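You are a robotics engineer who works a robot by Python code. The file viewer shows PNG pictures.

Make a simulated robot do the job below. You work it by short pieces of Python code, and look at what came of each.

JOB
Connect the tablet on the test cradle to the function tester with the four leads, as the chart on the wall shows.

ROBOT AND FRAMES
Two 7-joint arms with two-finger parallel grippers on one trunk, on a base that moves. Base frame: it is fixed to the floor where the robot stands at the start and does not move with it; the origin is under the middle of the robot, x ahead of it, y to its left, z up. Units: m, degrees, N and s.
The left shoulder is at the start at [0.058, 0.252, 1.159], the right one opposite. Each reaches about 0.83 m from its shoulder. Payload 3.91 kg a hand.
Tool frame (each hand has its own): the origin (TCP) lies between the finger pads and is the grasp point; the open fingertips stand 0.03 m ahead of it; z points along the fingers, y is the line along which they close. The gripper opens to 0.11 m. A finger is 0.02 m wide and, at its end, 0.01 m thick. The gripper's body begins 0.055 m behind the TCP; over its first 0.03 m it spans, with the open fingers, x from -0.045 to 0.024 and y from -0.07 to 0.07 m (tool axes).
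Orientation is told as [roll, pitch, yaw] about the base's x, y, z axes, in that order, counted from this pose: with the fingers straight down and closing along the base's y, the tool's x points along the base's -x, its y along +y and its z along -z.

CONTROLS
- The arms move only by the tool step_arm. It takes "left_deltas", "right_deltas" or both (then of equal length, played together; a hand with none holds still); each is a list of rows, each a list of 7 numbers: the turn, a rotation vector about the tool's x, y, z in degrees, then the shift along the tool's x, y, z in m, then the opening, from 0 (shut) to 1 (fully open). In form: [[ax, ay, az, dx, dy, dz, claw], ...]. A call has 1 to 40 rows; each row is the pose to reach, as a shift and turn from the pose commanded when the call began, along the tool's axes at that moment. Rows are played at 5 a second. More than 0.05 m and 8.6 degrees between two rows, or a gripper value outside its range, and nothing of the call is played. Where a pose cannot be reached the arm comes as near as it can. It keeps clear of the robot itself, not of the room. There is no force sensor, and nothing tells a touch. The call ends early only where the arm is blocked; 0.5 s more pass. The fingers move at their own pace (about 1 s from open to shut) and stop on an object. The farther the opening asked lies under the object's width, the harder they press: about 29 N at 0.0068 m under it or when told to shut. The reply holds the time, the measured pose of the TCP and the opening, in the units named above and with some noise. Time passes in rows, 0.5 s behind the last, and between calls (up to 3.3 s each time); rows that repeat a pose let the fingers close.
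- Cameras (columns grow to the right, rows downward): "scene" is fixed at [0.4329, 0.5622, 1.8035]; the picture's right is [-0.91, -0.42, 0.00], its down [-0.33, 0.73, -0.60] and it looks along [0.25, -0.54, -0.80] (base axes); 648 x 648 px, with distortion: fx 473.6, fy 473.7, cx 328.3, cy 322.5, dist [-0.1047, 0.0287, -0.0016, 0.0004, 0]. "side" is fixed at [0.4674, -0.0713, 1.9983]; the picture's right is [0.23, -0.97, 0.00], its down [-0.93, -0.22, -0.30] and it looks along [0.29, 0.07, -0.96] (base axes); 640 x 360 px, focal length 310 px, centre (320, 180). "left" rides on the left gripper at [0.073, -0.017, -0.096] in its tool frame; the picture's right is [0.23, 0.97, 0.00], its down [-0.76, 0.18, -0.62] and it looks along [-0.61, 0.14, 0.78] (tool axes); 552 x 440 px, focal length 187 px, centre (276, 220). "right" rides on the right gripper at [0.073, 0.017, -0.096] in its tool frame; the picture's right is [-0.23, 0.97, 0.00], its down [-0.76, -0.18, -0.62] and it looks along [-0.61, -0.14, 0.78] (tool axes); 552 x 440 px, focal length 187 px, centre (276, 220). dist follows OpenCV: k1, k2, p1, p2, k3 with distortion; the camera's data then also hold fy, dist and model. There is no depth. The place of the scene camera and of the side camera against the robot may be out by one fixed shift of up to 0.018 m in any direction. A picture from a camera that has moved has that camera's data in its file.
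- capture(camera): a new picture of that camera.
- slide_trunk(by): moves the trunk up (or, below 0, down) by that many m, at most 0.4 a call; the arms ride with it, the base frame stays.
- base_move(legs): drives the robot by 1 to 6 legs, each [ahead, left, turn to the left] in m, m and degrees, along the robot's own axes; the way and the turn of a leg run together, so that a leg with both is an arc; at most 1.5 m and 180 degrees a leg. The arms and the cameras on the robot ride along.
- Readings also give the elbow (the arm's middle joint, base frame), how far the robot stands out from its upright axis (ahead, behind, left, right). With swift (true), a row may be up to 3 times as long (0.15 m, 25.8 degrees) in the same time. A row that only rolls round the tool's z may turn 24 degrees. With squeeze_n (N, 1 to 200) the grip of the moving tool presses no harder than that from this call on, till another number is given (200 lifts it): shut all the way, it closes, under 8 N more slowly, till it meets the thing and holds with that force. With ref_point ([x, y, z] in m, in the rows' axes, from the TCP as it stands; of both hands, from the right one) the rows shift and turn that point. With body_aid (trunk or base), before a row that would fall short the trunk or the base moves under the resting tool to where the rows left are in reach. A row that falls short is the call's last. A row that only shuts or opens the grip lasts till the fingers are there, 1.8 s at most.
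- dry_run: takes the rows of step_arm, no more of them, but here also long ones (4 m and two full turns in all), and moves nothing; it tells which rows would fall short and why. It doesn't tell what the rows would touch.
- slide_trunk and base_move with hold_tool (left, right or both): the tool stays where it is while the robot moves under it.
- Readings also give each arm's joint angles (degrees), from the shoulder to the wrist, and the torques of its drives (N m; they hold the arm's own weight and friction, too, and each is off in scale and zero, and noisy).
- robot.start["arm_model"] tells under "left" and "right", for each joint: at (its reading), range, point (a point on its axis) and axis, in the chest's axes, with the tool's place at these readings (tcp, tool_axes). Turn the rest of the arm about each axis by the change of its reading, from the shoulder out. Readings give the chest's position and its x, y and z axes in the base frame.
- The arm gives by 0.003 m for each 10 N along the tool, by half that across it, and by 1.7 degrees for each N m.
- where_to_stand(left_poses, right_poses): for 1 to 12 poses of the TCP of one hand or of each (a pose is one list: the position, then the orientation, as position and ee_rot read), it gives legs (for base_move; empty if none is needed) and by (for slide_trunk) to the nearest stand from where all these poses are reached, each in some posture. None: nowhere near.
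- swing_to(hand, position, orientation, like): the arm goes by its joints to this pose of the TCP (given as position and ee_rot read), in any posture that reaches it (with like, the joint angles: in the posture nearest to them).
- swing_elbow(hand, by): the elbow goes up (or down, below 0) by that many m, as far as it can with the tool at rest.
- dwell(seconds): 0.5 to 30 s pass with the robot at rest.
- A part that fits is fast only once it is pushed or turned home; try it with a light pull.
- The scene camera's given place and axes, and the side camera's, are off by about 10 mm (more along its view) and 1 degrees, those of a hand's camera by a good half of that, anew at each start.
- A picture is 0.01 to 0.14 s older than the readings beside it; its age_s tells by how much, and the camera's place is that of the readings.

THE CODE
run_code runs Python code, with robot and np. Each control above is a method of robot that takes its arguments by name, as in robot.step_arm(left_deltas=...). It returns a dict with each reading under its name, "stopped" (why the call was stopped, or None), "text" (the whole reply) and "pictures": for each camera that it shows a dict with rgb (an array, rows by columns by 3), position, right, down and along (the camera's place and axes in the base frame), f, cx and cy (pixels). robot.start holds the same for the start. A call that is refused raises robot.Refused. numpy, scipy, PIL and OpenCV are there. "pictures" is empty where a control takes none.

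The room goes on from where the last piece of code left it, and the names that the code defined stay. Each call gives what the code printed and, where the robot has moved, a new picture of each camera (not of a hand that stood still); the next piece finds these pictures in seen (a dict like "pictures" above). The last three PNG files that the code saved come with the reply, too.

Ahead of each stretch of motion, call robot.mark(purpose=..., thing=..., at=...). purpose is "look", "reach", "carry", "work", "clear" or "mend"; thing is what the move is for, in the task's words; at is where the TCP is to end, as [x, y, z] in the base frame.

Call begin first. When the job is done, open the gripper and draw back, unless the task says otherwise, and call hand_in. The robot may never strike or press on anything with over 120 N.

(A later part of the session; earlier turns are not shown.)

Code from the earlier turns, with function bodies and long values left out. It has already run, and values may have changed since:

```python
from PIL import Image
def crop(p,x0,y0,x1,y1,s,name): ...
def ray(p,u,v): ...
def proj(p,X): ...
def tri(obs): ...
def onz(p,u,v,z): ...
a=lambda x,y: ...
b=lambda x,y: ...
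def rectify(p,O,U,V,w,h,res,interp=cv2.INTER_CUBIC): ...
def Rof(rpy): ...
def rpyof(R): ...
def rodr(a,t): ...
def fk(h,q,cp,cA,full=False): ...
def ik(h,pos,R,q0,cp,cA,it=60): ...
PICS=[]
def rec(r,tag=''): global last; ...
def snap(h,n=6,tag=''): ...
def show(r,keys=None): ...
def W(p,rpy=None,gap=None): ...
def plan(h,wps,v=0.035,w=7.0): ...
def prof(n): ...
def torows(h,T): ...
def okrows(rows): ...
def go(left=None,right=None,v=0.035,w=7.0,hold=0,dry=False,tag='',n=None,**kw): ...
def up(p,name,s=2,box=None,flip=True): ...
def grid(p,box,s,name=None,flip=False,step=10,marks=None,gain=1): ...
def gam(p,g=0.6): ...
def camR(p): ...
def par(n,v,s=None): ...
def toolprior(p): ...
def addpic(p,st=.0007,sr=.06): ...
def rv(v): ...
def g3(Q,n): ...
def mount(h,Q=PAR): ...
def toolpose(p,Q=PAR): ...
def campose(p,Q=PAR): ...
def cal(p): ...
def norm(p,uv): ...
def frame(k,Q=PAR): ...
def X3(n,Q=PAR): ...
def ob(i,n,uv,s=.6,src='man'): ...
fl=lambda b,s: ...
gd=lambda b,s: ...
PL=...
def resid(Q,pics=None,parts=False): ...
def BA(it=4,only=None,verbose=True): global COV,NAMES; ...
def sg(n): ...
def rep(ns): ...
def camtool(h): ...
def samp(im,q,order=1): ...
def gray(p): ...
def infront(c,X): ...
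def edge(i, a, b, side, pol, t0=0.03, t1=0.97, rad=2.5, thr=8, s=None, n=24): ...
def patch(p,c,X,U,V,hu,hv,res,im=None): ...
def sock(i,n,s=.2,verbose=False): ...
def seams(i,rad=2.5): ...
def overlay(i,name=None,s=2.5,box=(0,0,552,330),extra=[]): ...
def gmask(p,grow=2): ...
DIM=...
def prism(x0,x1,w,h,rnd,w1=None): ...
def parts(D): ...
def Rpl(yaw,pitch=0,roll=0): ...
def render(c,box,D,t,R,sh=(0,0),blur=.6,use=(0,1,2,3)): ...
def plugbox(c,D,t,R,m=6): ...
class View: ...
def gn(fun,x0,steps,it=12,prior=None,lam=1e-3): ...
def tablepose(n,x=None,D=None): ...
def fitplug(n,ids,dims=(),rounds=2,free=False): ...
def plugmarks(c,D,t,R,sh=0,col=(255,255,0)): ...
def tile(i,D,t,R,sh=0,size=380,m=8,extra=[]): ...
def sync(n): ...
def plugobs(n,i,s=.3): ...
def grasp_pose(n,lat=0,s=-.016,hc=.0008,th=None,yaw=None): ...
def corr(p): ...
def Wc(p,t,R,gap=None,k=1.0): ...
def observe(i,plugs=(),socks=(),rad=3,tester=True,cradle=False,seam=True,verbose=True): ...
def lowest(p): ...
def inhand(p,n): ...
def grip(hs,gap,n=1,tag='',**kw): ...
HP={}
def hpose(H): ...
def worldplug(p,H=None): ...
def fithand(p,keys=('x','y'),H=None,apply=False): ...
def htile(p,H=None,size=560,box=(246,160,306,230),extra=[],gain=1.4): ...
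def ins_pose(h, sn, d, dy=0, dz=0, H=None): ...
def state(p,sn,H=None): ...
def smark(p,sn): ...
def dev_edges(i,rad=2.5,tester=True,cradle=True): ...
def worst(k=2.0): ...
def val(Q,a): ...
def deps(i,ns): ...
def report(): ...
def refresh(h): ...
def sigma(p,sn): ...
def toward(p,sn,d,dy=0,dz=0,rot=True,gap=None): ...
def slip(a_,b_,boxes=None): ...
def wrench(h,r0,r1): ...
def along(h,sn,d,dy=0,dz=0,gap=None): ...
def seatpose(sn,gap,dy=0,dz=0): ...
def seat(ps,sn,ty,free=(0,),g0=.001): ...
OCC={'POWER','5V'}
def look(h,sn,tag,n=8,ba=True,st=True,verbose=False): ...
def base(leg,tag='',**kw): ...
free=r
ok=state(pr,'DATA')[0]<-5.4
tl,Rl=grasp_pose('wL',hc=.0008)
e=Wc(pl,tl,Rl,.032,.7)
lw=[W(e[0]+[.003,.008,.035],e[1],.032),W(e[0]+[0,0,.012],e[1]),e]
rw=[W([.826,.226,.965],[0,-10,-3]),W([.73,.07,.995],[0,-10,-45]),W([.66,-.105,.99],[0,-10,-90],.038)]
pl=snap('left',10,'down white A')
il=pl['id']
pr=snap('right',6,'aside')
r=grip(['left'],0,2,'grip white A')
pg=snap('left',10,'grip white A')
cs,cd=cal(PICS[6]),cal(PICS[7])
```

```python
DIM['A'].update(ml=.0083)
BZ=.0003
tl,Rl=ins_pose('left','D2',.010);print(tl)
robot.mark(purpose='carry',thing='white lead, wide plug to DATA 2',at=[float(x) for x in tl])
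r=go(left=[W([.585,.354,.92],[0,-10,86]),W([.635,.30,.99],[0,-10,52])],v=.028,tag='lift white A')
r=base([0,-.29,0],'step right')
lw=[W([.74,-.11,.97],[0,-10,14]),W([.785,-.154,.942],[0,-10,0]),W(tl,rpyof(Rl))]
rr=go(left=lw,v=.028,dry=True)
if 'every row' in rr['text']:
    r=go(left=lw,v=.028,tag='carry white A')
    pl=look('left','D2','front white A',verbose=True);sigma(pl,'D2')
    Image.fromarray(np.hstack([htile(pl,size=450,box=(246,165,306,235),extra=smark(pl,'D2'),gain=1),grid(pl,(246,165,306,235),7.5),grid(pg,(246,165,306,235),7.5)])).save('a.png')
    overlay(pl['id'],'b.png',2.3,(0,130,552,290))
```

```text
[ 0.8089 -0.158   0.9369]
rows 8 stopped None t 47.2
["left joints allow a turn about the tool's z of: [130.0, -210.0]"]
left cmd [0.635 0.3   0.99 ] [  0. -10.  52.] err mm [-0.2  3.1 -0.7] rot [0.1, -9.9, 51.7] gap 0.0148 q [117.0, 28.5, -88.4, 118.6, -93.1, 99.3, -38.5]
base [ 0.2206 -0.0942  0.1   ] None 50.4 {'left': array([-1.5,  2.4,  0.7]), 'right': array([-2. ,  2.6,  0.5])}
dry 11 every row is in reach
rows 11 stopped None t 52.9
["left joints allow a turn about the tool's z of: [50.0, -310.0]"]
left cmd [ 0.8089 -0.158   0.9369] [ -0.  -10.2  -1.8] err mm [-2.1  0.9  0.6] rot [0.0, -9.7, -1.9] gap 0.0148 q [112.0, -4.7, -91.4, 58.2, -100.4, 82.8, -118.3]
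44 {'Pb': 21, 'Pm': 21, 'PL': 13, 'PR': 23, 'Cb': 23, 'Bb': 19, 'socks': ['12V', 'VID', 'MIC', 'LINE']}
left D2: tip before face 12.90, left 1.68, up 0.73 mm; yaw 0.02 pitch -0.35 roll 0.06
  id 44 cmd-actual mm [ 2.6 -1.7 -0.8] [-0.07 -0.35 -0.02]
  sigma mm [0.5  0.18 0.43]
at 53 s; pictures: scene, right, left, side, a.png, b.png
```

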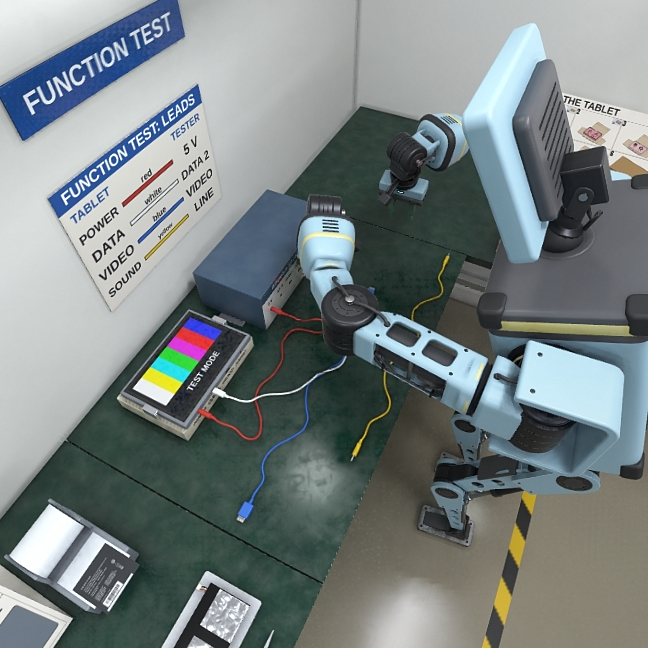

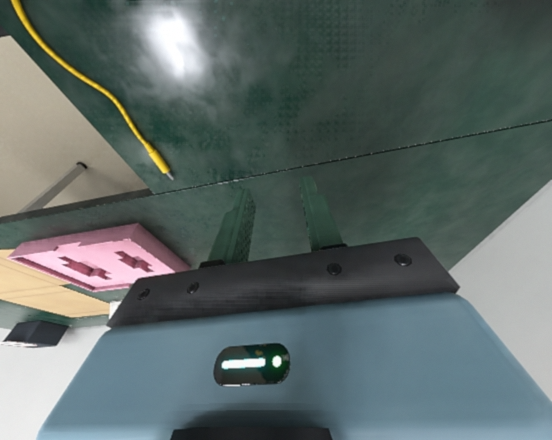

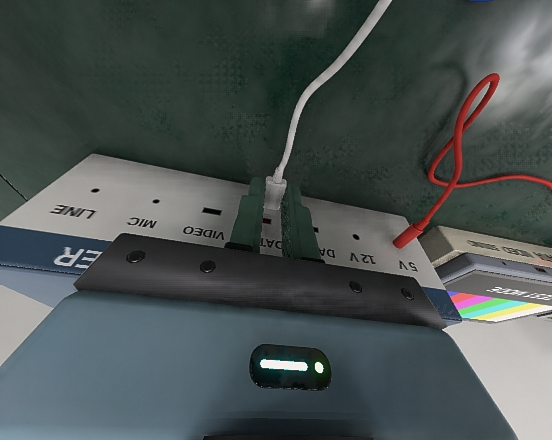

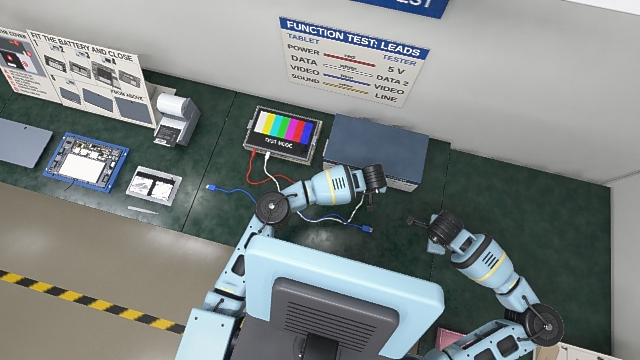

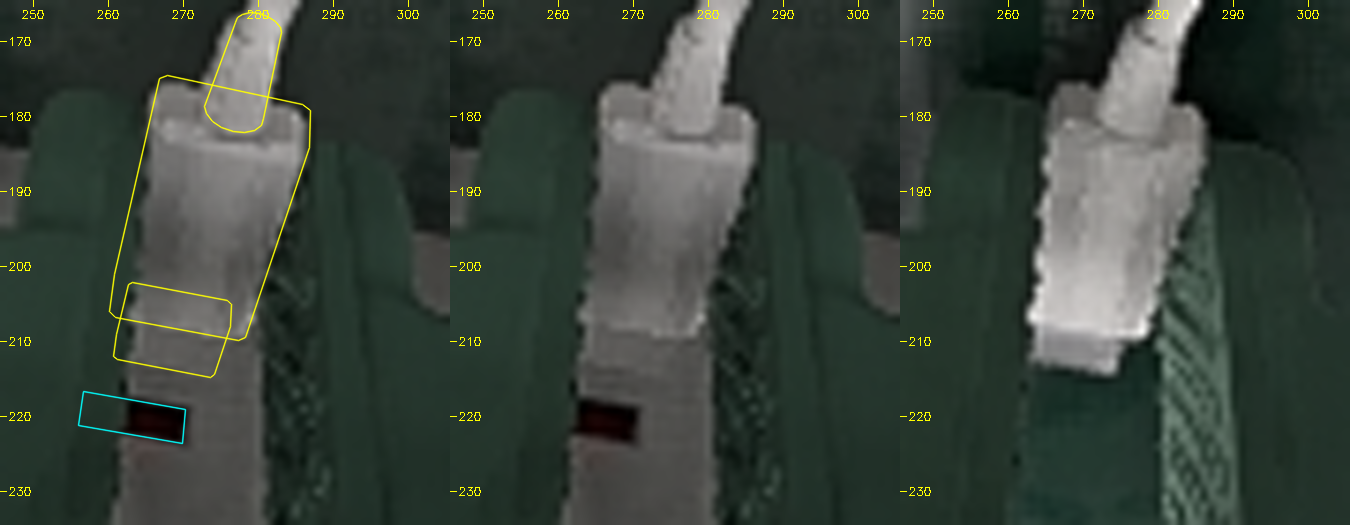

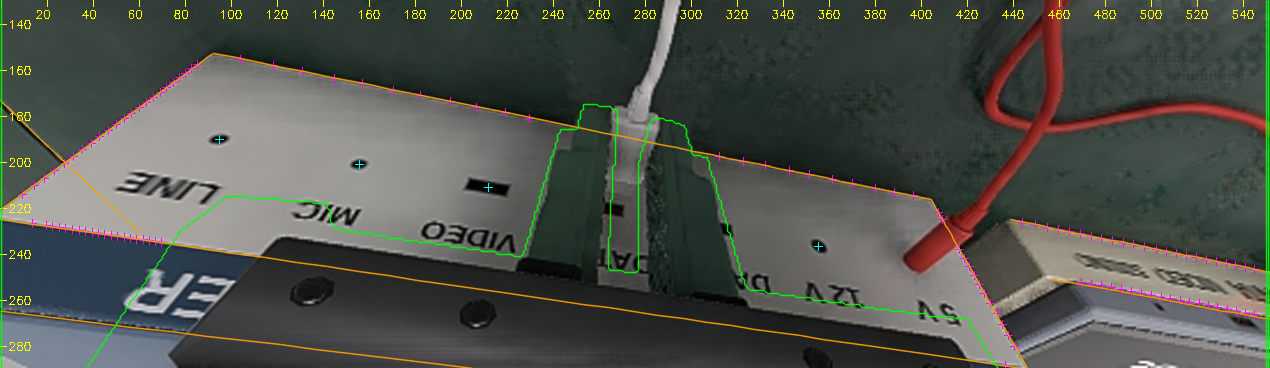

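```python
r=go(left=[toward(pl,'D2',.003,dz=BZ,dy=.0003)],v=.006,tag='near white A')
pl=look('left','D2','near white A');free=r;pl0=pl;o=state(pl,'D2')
def zoomL(p,sn):return np.hstack([htile(p,size=330,box=(254,196,284,226),extra=smark(p,sn)),grid(p,(254,196,284,226),11,gain=1.4)])
def zoomR(p,sn):return np.hstack([htile(p,size=330,box=(266,196,296,226),extra=smark(p,sn)),grid(p,(266,196,296,226),11,gain=1.4)])
im=zoomL(pl,'D2')
if o[0]>1.2 and abs(o[1])<1.3 and abs(o[2]-.3)<1.3:
    robot.mark(purpose='work',thing='white lead into DATA 2',at=[float(x) for x in ins_pose('left','D2',-.008)[0]])
    r=go(left=[toward(pl,'D2',.0014,dz=BZ),toward(pl,'D2',-.007,dz=BZ)],v=.002,tag='enter white A')
    print(wrench('left',free,r)[0]);pl=look('left','D2','enter white A');print(slip(pl0,pl,[(266,172,286,190)]));im=np.hstack([im,zoomL(pl,'D2')])
Image.fromarray(im).save('a.png')
```

```text
rows 3 stopped None t 53.9
["left joints allow a turn about the tool's z of: [50.0, -300.0]"]
left cmd [ 0.8186 -0.1597  0.9363] [ -0.1 -10.5  -1.8] err mm [-2.9  2.4  0.5] rot [-0.1, -10.5, -1.8] gap 0.0148 q [111.8, -6.0, -91.5, 54.8, -100.8, 81.8, -120.2]
left D2: tip before face 2.56, left 0.23, up -0.33 mm; yaw 0.09 pitch 0.36 roll -0.10
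  id 45 cmd-actual mm [ 2.2 -1.7 -0. ] [ 0.04  0.01 -0.11]
left D2: tip before face 2.56, left 0.23, up -0.33 mm; yaw 0.09 pitch 0.36 roll -0.10
rows 7 stopped None t 55.4
["left joints allow a turn about the tool's z of: [40.0, -300.0]"]
left cmd [ 0.8283 -0.1602  0.9371] [  0.  -10.1  -1.9] err mm [-7.2  1.5  0.7] rot [0.4, -9.3, -1.9] gap 0.0148 q [111.9, -8.0, -91.1, 49.8, -99.5, 82.6, -123.4]
[10.9 -4.7 -2.2]
left D2: tip before face -1.80, left -0.42, up 0.91 mm; yaw 0.04 pitch -0.91 roll 0.25
  id 46 cmd-actual mm [ 7.  -1.3 -1. ] [-0.23 -0.89 -0.14]
[[-0.02, -0.07]]
at 55 s; pictures: scene, left, side, a.png
```

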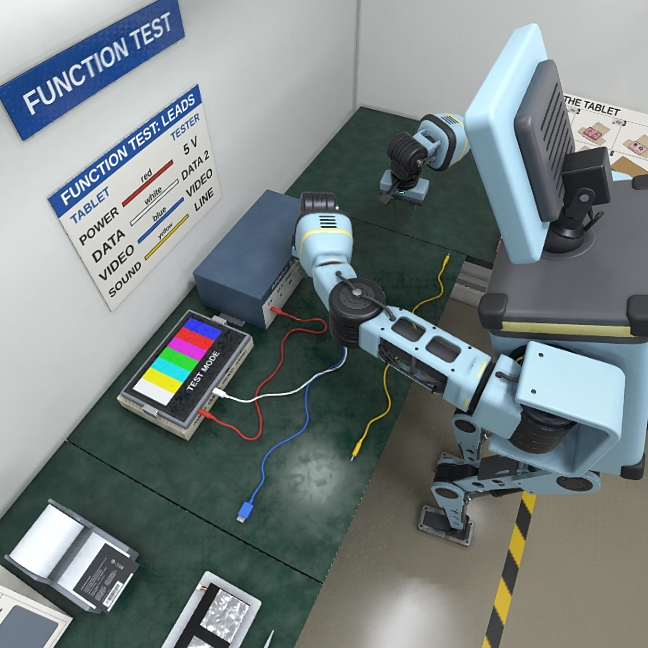

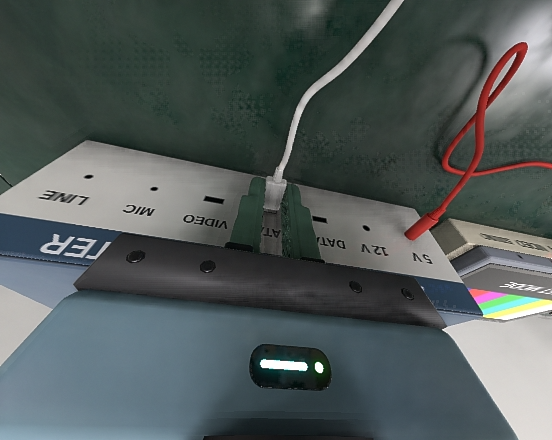

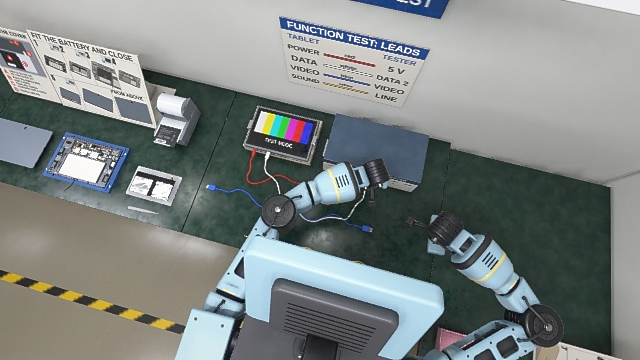

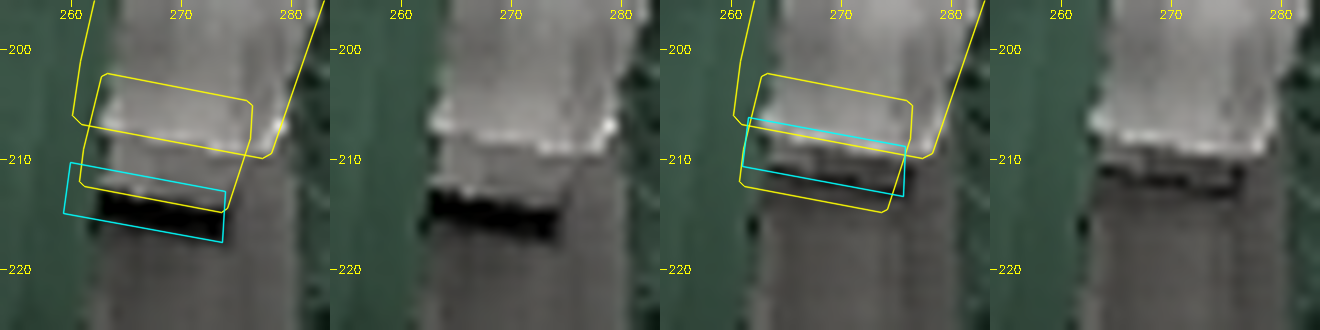

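```python
r=go(left=[along('left','D2',.0135)],v=.003,tag='home white A')
print(wrench('left',free,r)[0]);pl=look('left','D2','home white A');print(slip(pl0,pl,[(266,172,286,190)]))
Image.fromarray(zoomL(pl,'D2')).save('a.png')
```

```text
rows 6 stopped None t 56.9
["left joints allow a turn about the tool's z of: [40.0, -300.0]"]
left cmd [ 0.8418 -0.1606  0.9371] [  0.  -10.1  -1.9] err mm [-14.9   1.2   1.5] rot [0.5, -7.8, -2.0] gap 0.0148 q [111.7, -10.9, -90.7, 42.9, -98.4, 83.4, -127.7]
[ 35.  -15.7  -6.9]
left D2: tip before face -6.74, left -0.41, up 0.77 mm; yaw 0.01 pitch -2.34 roll 0.55
  id 47 cmd-actual mm [14.8 -1.5 -1.6] [-0.59 -2.31 -0.09]
[[0.06, -0.26]]
at 57 s; pictures: scene, left, side, a.png
```

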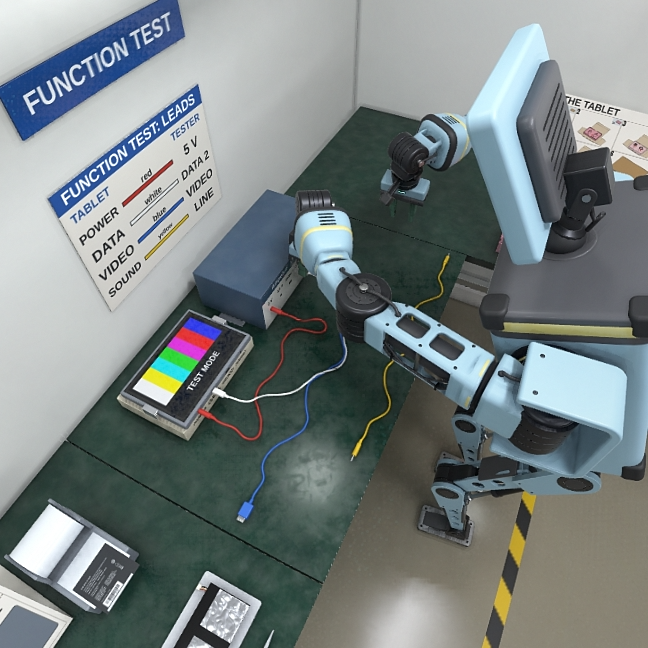

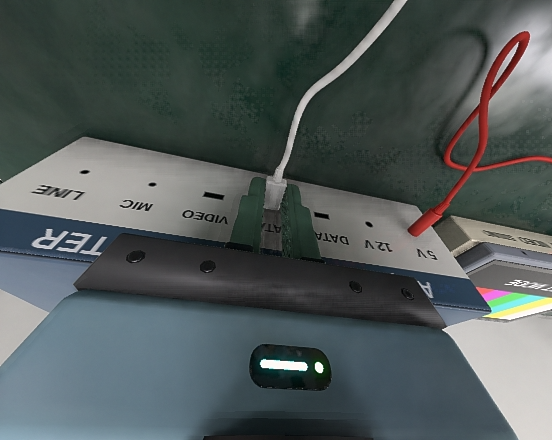

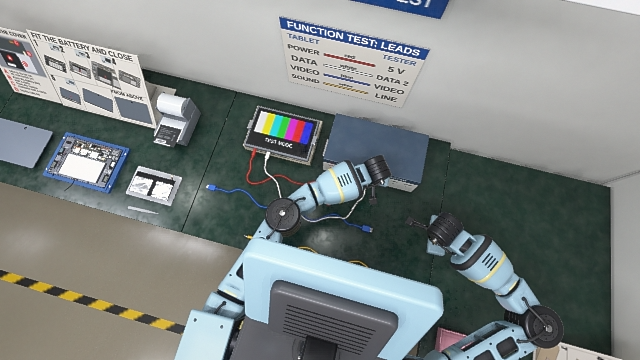

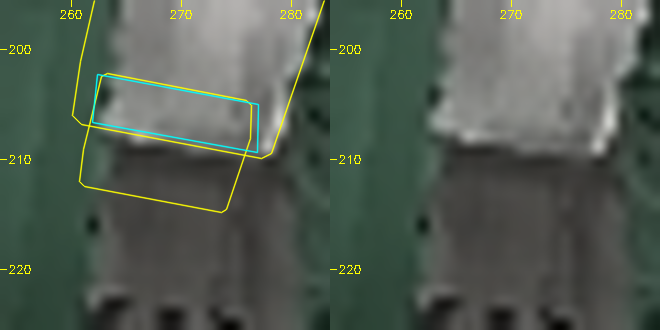

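```python
robot.mark(purpose='work',thing='white lead at DATA 2, light pull',at=[.8265,-.16,.937])
r=go(left=[along('left','D2',-.0155)],v=.005,tag='pull white A')
print(wrench('left',free,r)[0]);pl=look('left','D2','pull white A');ok=state(pl,'D2')[0]<-6.1
if ok:
    robot.mark(purpose='clear',thing='white lead at DATA 2',at=[.82,-.16,.965])
    r=grip(['left'],.038,1,'release white A');OCC.add('D2')
    pl=look('left','D2','released',st=False);t,R=seat([pl],'D2','A',(0,1))
    t5,R5=seat([PICS[44],PICS[45]],'5V','r',(0,));seat([PICS[34],PICS[35]],'5V','r',(0,));tp,Rp=seat([PICS[34],PICS[35]],'POWER','r',(0,))
    Image.fromarray(np.hstack([tile(pl['id'],DIM['A'],t,R,size=400,extra=smark(pl,'D2')),tile(45,DIM['r'],t5,R5,size=400,extra=smark(PICS[45],'5V')),tile(35,DIM['r'],t5,R5,size=400,extra=smark(PICS[35],'5V'))])).save('a.png')
    pr=snap('right',8,'aside2');addpic(pr);observe(pr['id'],['yR'],tester=False)
```

```text
rows 5 stopped None t 57.9
["left joints allow a turn about the tool's z of: [50.0, -300.0]"]
left cmd [ 0.8263 -0.1601  0.9371] [  0.  -10.1  -1.9] err mm [-1.7  1.6  1.3] rot [0.2, -10.0, -1.7] gap 0.0148 q [112.0, -7.9, -91.3, 50.0, -100.0, 82.0, -123.2]
[-1.2  0.6 -3.1]
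left D2: tip before face -6.52, left -0.32, up 0.98 mm; yaw 0.02 pitch -0.15 roll 0.12
  id 48 cmd-actual mm [ 0.7 -1.3 -0.7] [-0.09 -0.14 -0.12]
left D2: tip before face -6.52, left -0.32, up 0.98 mm; yaw 0.02 pitch -0.15 roll 0.12
stopped None t 58.7 {'left': 0.0379}
seat D2 [49] gap,dy,dz mm [ 1.09 -0.12  0.  ] rms 24.2
seat 5V [44, 45] gap,dy,dz mm [1. 0. 0.] rms 24.0
seat 5V [34, 35] gap,dy,dz mm [0.29 0.   0.  ] rms 22.8
seat POWER [34, 35] gap,dy,dz mm [1.07 0.   0.  ] rms 16.5
50 {'seam': (0, 23), 'yR': [0.7, 0.2]}
at 59 s; pictures: scene, right, left, side, a.png
```

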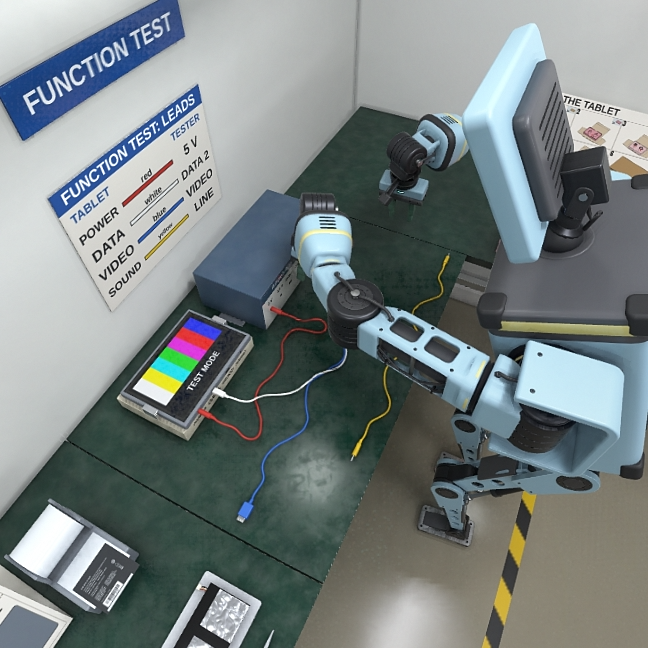

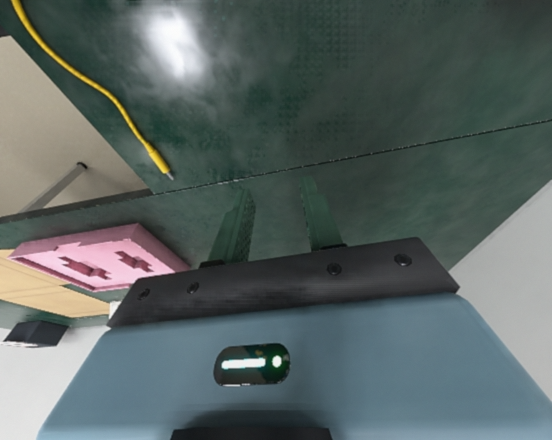

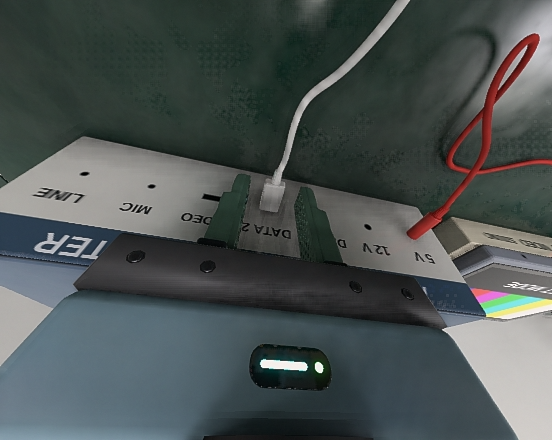

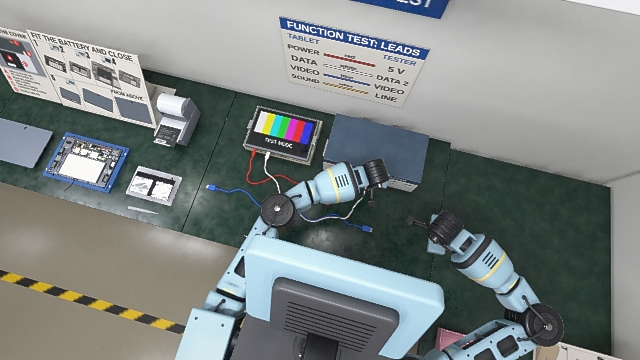

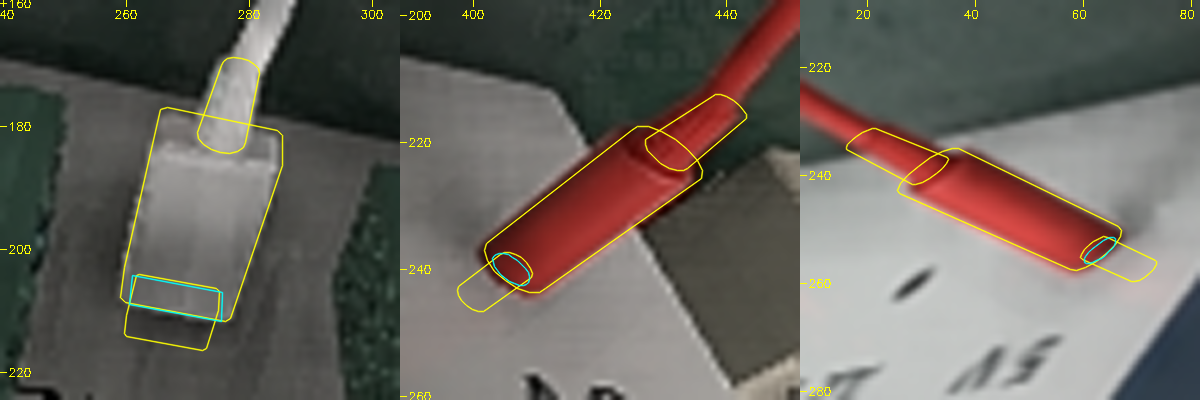

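```python
for n in PL:sync(n)
tl,Rl=grasp_pose('bL');tr,Rr=grasp_pose('bR');print(tl,tr)
lw=[W([.817,-.157,.967],[0,-10,-1]),W([.735,.12,1.0],[0,-10,42]),W([.688,.365,.955],[0,-10,84]),W(tl+[0,0,.025],rpyof(Rl),.038)]
rw=[W([.662,-.30,.985],[0,-10,-91]),W([.664,-.20,.945],[0,-10,-91.5]),W(tr+[0,0,.025],rpyof(Rr),.038)]
rr=go(left=lw,right=rw,dry=True,v=.04)
if 'every row' in rr['text']:
    robot.mark(purpose='reach',thing='blue lead plugs',at=[float(x) for x in tl])
    r=go(left=lw,right=rw,v=.04,tag='pre blue')
    pl=snap('left',8,'pre blue');pr=snap('right',8,'pre blue');addpic(pl);addpic(pr);il,ir=pl['id'],pr['id']
    observe(il,['bL'],tester=False);observe(ir,['bR'],['MIC','LINE','VID'],seam=True);BA(2)
    for n in PL:sync(n)
    fitplug('bL',[il],(),2);fitplug('bR',[ir],(),2)
    Image.fromarray(np.hstack([tile(il,DIM['b'],*tablepose('bL'),size=400),tile(ir,DIM['b'],*tablepose('bR'),size=400)])).save('a.png')
```

```text
[0.6841 0.4012 0.8928] [ 0.6651 -0.1836  0.8928]
dry 19 every row is in reach
rows 19 stopped None t 62.9
["left joints allow a turn about the tool's z of: [100.0, -230.0]", "right joints allow a turn about the tool's z of: [180.0, -160.0]"]
left cmd [0.6841 0.4012 0.9178] [  0. -10.  89.] err mm [-0.4  1.8  0.2] rot [0.4, -9.9, 89.0] gap 0.0379 q [112.2, 74.6, -94.7, 99.7, -100.8, 87.2, -65.0]
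right cmd [ 0.6651 -0.1836  0.9178] [  0.  -10.  -91.8] err mm [-2.   1.4  0.7] rot [-0.3, -10.1, -92.0] gap 0.0387 q [110.3, 23.7, -92.4, 105.8, -96.3, 97.1, -5.6]
51 {'seam': (23, 0), 'bL': [-0.1, 0.0]}
52 {'Pb': 21, 'Pm': 13, 'PR': 8, 'seam': (0, 0), 'bR': [-0.2, -0.7], 'socks': ['MIC', 'LINE']}
BA n 3793 rms 0.38 med 0.13
bL [51] [ 0.6846  0.4222 88.8032] {} rms 20.8 
bR [52] [  0.6641  -0.2035 -92.9106] {} rms 8.1
at 63 s; pictures: scene, right, left, side, a.png
```

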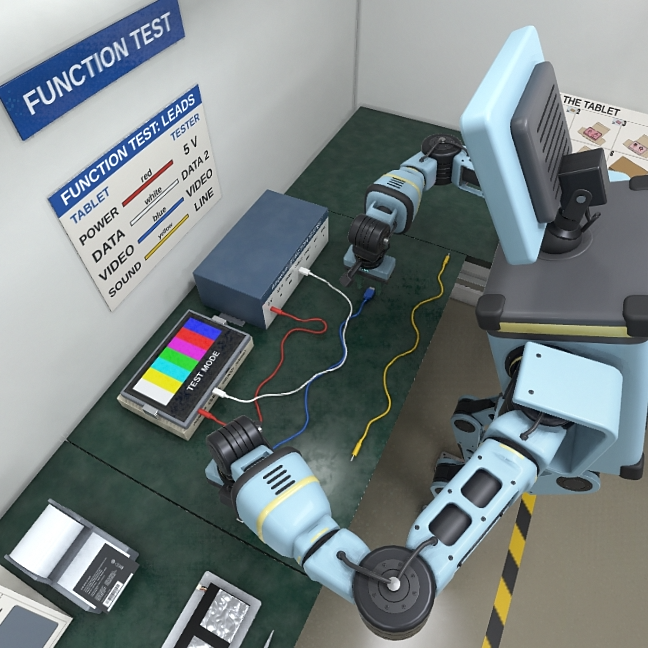

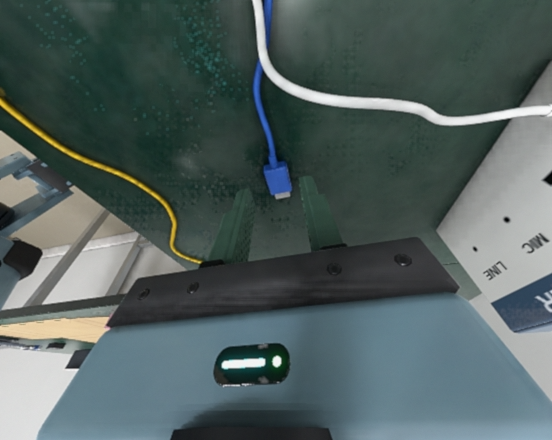

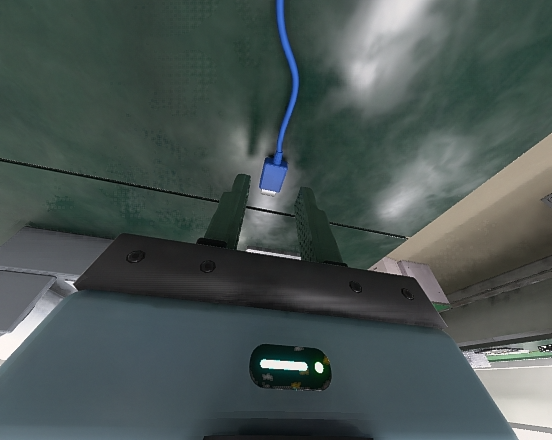

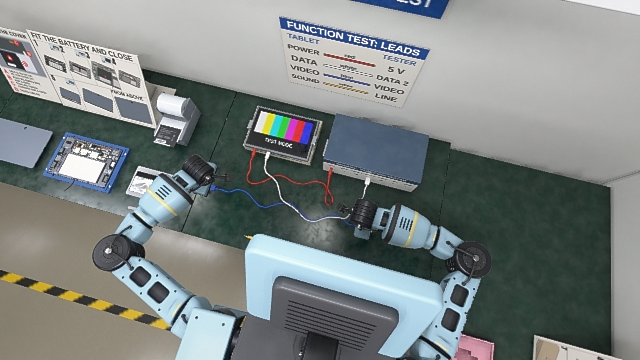

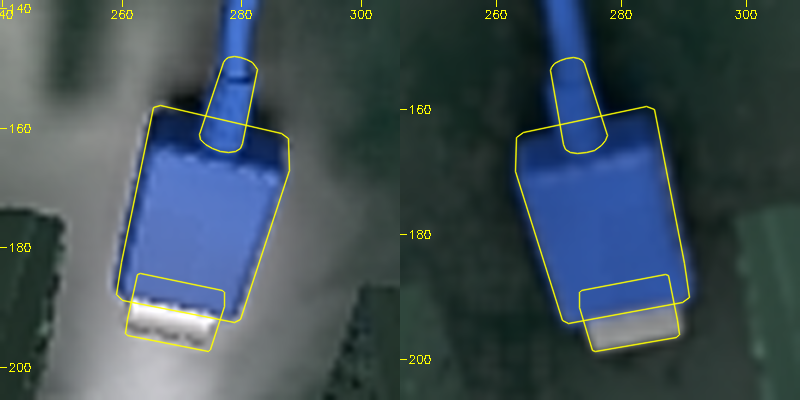

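```python
tl,Rl=grasp_pose('bL',s=-.0165);tr,Rr=grasp_pose('bR',s=-.0165,yaw=-92.3)
r=go(left=[Wc(pl,tl,Rl,.034,.9)],right=[Wc(pr,tr,Rr,.034,.9)],v=.012,tag='down blue')
pl=snap('left',8,'down blue');pr=snap('right',8,'down blue');addpic(pl);addpic(pr);il,ir=pl['id'],pr['id']
observe(il,['bL'],tester=False);observe(ir,['bR'],['MIC','LINE','VID'],seam=True);BA(2)
for n in PL:sync(n)
ok=True
for p,n in((pl,'bL'),(pr,'bR')):
    t=inhand(p,n)[0];lo=lowest(p);print(n,corr(p)[0],lo,t);ok&=bool(abs(t[1])<.003 and max(lo)<.0025 and -.019<t[0]<-.013)
if ok:
    r=grip(['left','right'],0,2,'grip blue')
    gl_=snap('left',8,'grip blue');gr_=snap('right',8,'grip blue');addpic(gl_);addpic(gr_)
    HP['left']=dict(n='bL',x=0,y=0.,z=0,pitch=10,yaw=0.,ref=il);HP['right']=dict(n='bR',x=0,y=0.,z=0,pitch=10,yaw=0.,ref=ir)
    for p in(gl_,gr_):refresh(p['h']);fithand(p)
    Image.fromarray(np.hstack([htile(gl_,size=420),htile(gr_,size=420)])).save('a.png')
```

```text
rows 4 stopped None t 64.4
["left joints allow a turn about the tool's z of: [100.0, -230.0]", "right joints allow a turn about the tool's z of: [180.0, -160.0]"]
left cmd [0.6848 0.3987 0.8933] [ -0.5 -10.1  88.9] err mm [-1.7  2.6 -1.4] rot [-0.3, -10.3, 88.7] gap 0.0336 q [109.4, 74.1, -95.6, 99.8, -102.9, 83.5, -63.8]
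right cmd [ 0.6665 -0.1837  0.8918] [  0.3  -9.9 -92.2] err mm [-2.7  1.   1.5] rot [0.3, -9.8, -92.0] gap 0.0343 q [108.0, 23.6, -94.1, 105.2, -99.4, 94.8, -5.7]
53 {'seam': (23, 0), 'bL': [0.2, 0.0]}
54 {'Pb': 21, 'Pm': 6, 'PR': 12, 'seam': (0, 2), 'bR': [-0.1, -0.5], 'socks': ['MIC', 'LINE']}
BA n 3865 rms 0.39 med 0.12
bL [ 0.0012 -0.0026  0.0005] [np.float64(0.0008), np.float64(0.0007)] [-0.0156 -0.0005  0.0302]
bR [ 0.002  -0.0012 -0.0016] [np.float64(0.0012), np.float64(0.0013)] [-0.0166  0.0003  0.0308]
stopped None t 65.4 {'left': 0.0186, 'right': 0.0192}
left {'x': -16.08, 'y': 0.09, 'z': 30.17, 'pitch': 10.24, 'yaw': 0.0} rms 20.0
right {'x': -15.4, 'y': -0.02, 'z': 30.8, 'pitch': 10.0, 'yaw': 0.0} rms 10.3
at 65 s; pictures: scene, right, left, side, a.png
```

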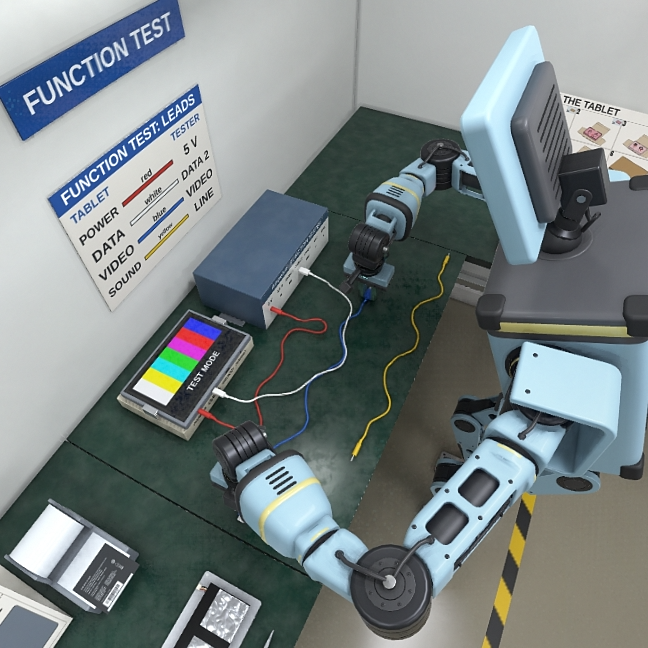

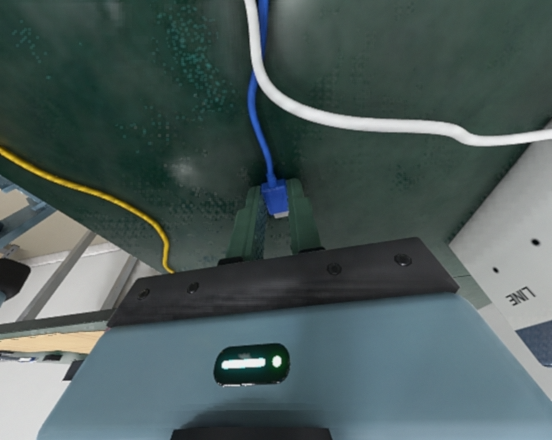

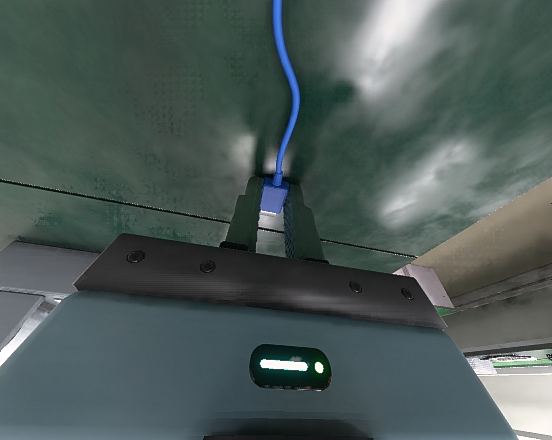

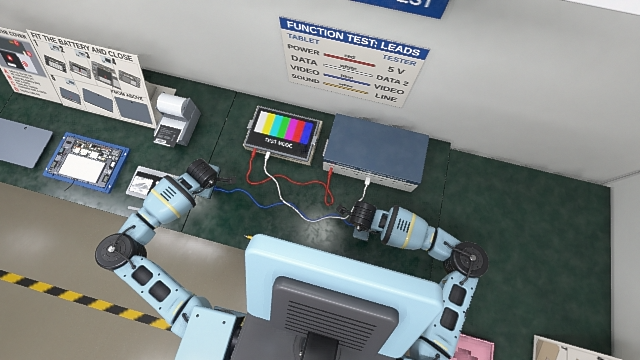

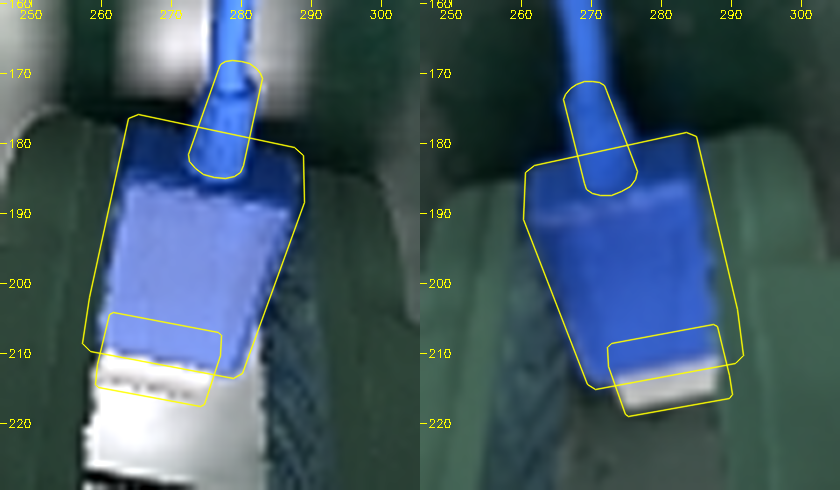

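```python
HP['right']['dx']=.001;HP['left']['dx']=-.0002;DIM['b'].update(ml=.009,w=.0196)
refresh('left');refresh('right');BZ=.0005
tl,Rl=ins_pose('left','VIDEO',.010);tr,Rr=ins_pose('right','VID',.010);print(tl,tr)
lw=[W([.687,.392,.925],[0,-10,85]),W([.735,.28,.98],[0,-10,42]),W([.787,.183,.955],[0,-10,4]),W(tl,rpyof(Rl))]
rw=[W([.668,-.19,.915],[0,-10,-86]),W([.715,-.222,.945],[0,-10,-42]),W([.778,-.209,.94],[0,-10,-6]),W(tr,rpyof(Rr))]
rr=go(left=lw,right=rw,dry=True,v=.028)
if 'every row' in rr['text']:
    robot.mark(purpose='carry',thing='blue lead to both VIDEO sockets',at=[float(x) for x in tl])
    r=go(left=lw,right=rw,v=.028,tag='carry blue')
    pl=look('left','VIDEO','front blue',verbose=True);pr=look('right','VID','front blue',verbose=True)
    fithand(pl);fithand(pr)
    Image.fromarray(np.hstack([htile(pl,size=420,box=(246,165,306,235),extra=smark(pl,'VIDEO')),htile(pr,size=420,box=(246,165,306,235),extra=smark(pr,'VID'))])).save('a.png')
```

```text
[0.8168 0.1754 0.936 ] [ 0.8055 -0.2051  0.9362]
dry 16 every row is in reach
rows 16 stopped None t 69.1
["left joints allow a turn about the tool's z of: [30.0, -310.0]", "right joints allow a turn about the tool's z of: [310.0, -50.0]"]
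left cmd [0.8168 0.1754 0.936 ] [ -0.  -10.2  -1.8] err mm [-1.9  0.6  1. ] rot [-0.1, -10.1, -1.9] gap 0.0186 q [111.3, 43.3, -90.6, 87.0, -99.1, 79.4, -137.5]
right cmd [ 0.8055 -0.2051  0.9362] [ -0.  -10.   -1.8] err mm [-2.1  0.2  1.7] rot [0.0, -9.8, -2.0] gap 0.0192 q [113.3, 24.6, -93.5, 84.7, -99.7, 81.3, -116.8]
57 {'Cb': 21, 'Bb': 21, 'CL': 5, 'CR': 6, 'seam': (21, 0), 'socks': ['SOUND']}
left VIDEO: tip before face 11.28, left 1.91, up -0.09 mm; yaw -0.06 pitch -0.11 roll 0.04
  id 57 cmd-actual mm [ 1.2 -1.9 -0.1] [-0.05 -0.11  0.06]
58 {'Pb': 21, 'Pm': 20, 'PL': 4, 'PR': 11, 'socks': ['12V', 'D1', 'LINE']}
right VID: tip before face 11.56, left 1.01, up 0.79 mm; yaw -0.16 pitch -0.17 roll -0.06
  id 58 cmd-actual mm [ 1.4 -1.1 -0.9] [ 0.06 -0.17  0.16]
left {'x': -15.79, 'y': -0.23, 'z': 30.2, 'pitch': 10.24, 'yaw': 0.0} rms 15.4
right {'x': -15.96, 'y': 0.56, 'z': 30.86, 'pitch': 10.0, 'yaw': 0.0} rms 15.9
at 69 s; pictures: scene, right, left, side, a.png
```

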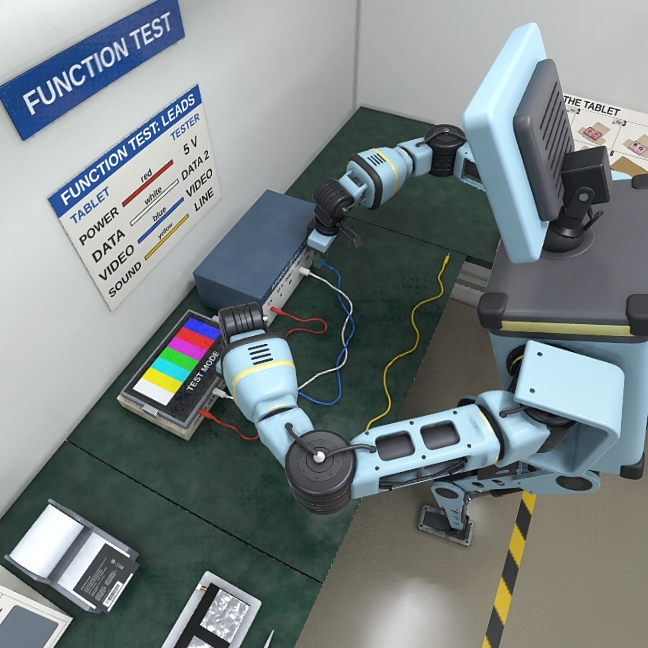

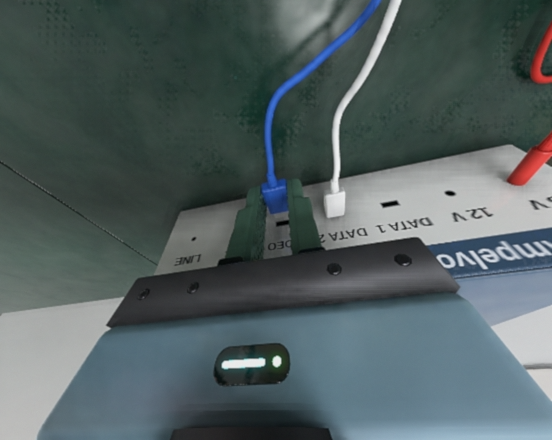

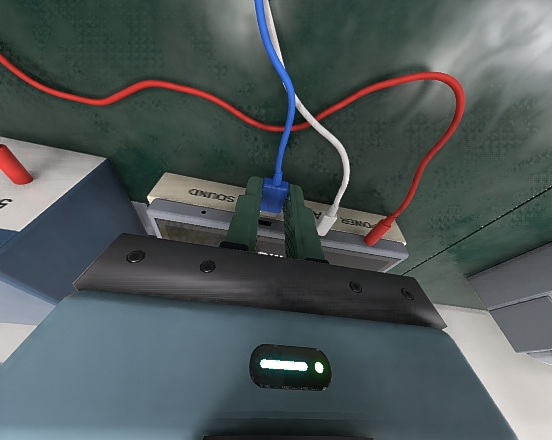

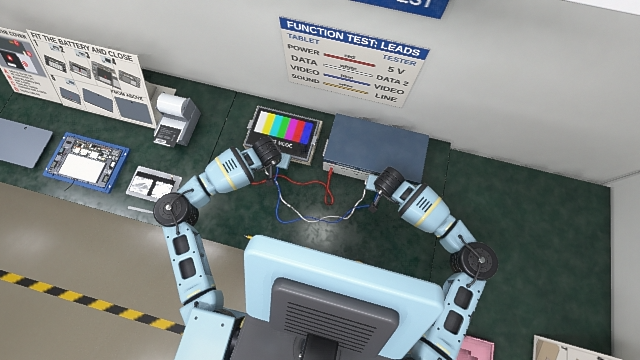

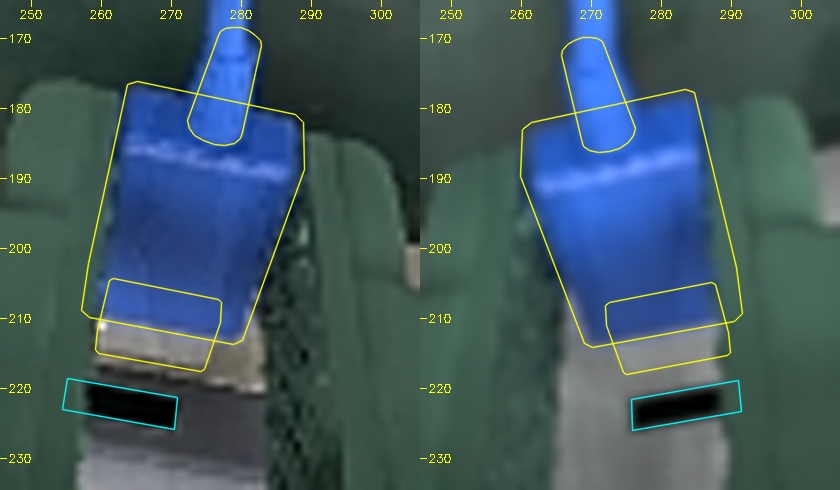

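```python
r=go(left=[toward(pl,'VIDEO',.003,dz=BZ,dy=.0003)],right=[toward(pr,'VID',.003,dz=BZ,dy=.0003)],v=.006,tag='near blue')
pl=look('left','VIDEO','near blue');pr=look('right','VID','near blue');free=r;pl0,pr0=pl,pr
im=np.hstack([zoomL(pl,'VIDEO'),zoomR(pr,'VID')])
def fine(o):return o[0]>1.2 and abs(o[1])<1.4 and abs(o[2]-.5)<1.4
if fine(state(pl,'VIDEO')) and fine(state(pr,'VID')):
    robot.mark(purpose='work',thing='blue lead into both VIDEO sockets',at=[float(x) for x in ins_pose('left','VIDEO',-.009)[0]])
    r=go(left=[toward(pl,'VIDEO',.0014,dz=BZ),toward(pl,'VIDEO',-.008,dz=BZ)],right=[toward(pr,'VID',.0014,dz=BZ),toward(pr,'VID',-.008,dz=BZ)],v=.002,tag='enter blue')
    print(wrench('left',free,r)[0],wrench('right',free,r)[0]);pl=look('left','VIDEO','enter blue');pr=look('right','VID','enter blue')
    print(slip(pl0,pl,[(264,172,288,192)]),slip(pr0,pr,[(261,172,285,194)]));im=np.vstack([im,np.hstack([zoomL(pl,'VIDEO'),zoomR(pr,'VID')])])
Image.fromarray(im).save('a.png')
```

```text
rows 3 stopped None t 70.2
["left joints allow a turn about the tool's z of: [30.0, -310.0]", "right joints allow a turn about the tool's z of: [310.0, -50.0]"]
left cmd [0.825  0.1735 0.9365] [ -0.  -10.3  -1.7] err mm [-1.4  2.3 -0.5] rot [-0.1, -10.0, -1.9] gap 0.0186 q [111.2, 42.1, -90.5, 84.8, -99.0, 79.3, -138.5]
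right cmd [ 0.814  -0.2062  0.9358] [  0.1 -10.2  -1.7] err mm [-2.1  0.2  0.8] rot [0.2, -10.0, -1.6] gap 0.0192 q [113.2, 24.1, -93.3, 82.7, -99.7, 80.8, -118.5]
left VIDEO: tip before face 3.63, left 0.25, up -0.48 mm; yaw -0.05 pitch -0.18 roll 0.01
  id 59 cmd-actual mm [ 1.8 -2.   0.8] [-0.06 -0.29  0.11]
right VID: tip before face 3.15, left 0.02, up 0.69 mm; yaw 0.15 pitch 0.19 roll 0.20
  id 60 cmd-actual mm [ 1.6 -0.7 -1. ] [-0.13  0.03  0.  ]
left VIDEO: tip before face 3.62, left 0.24, up -0.50 mm; yaw -0.05 pitch -0.18 roll 0.01
right VID: tip before face 3.15, left 0.02, up 0.69 mm; yaw 0.15 pitch 0.19 roll 0.20
rows 8 stopped None t 71.9
["left joints allow a turn about the tool's z of: [30.0, -310.0]", "right joints allow a turn about the tool's z of: [310.0, -50.0]"]
left cmd [0.8365 0.1728 0.9374] [ -0.1 -10.5  -1.7] err mm [-8.   0.9 -0. ] rot [-0.2, -9.7, -1.8] gap 0.0186 q [111.2, 40.7, -90.2, 81.8, -98.3, 79.5, -140.1]
right cmd [ 0.8252 -0.2064  0.9357] [ -0.1 -10.   -1.8] err mm [-6.6  1.1  1.5] rot [0.1, -9.5, -1.6] gap 0.0192 q [113.0, 23.0, -93.1, 79.7, -98.9, 81.0, -120.6]
[11.2 -3.3 -2.5] [12.1 -0.  -2.9]
left VIDEO: tip before face -2.94, left 0.04, up 1.24 mm; yaw -0.00 pitch -0.41 roll -0.16
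  id 61 cmd-actual mm [ 6.7 -2.2 -0.2] [ 0.08 -0.71  0.11]
right VID: tip before face -2.18, left 0.27, up 1.09 mm; yaw 0.23 pitch -0.46 roll 0.11
  id 62 cmd-actual mm [ 7.2 -0.9 -1.8] [-0.26 -0.43 -0.22]
[[0.05, -0.02]] [[0.02, -0.01]]
at 72 s; pictures: scene, right, left, side, a.png
```

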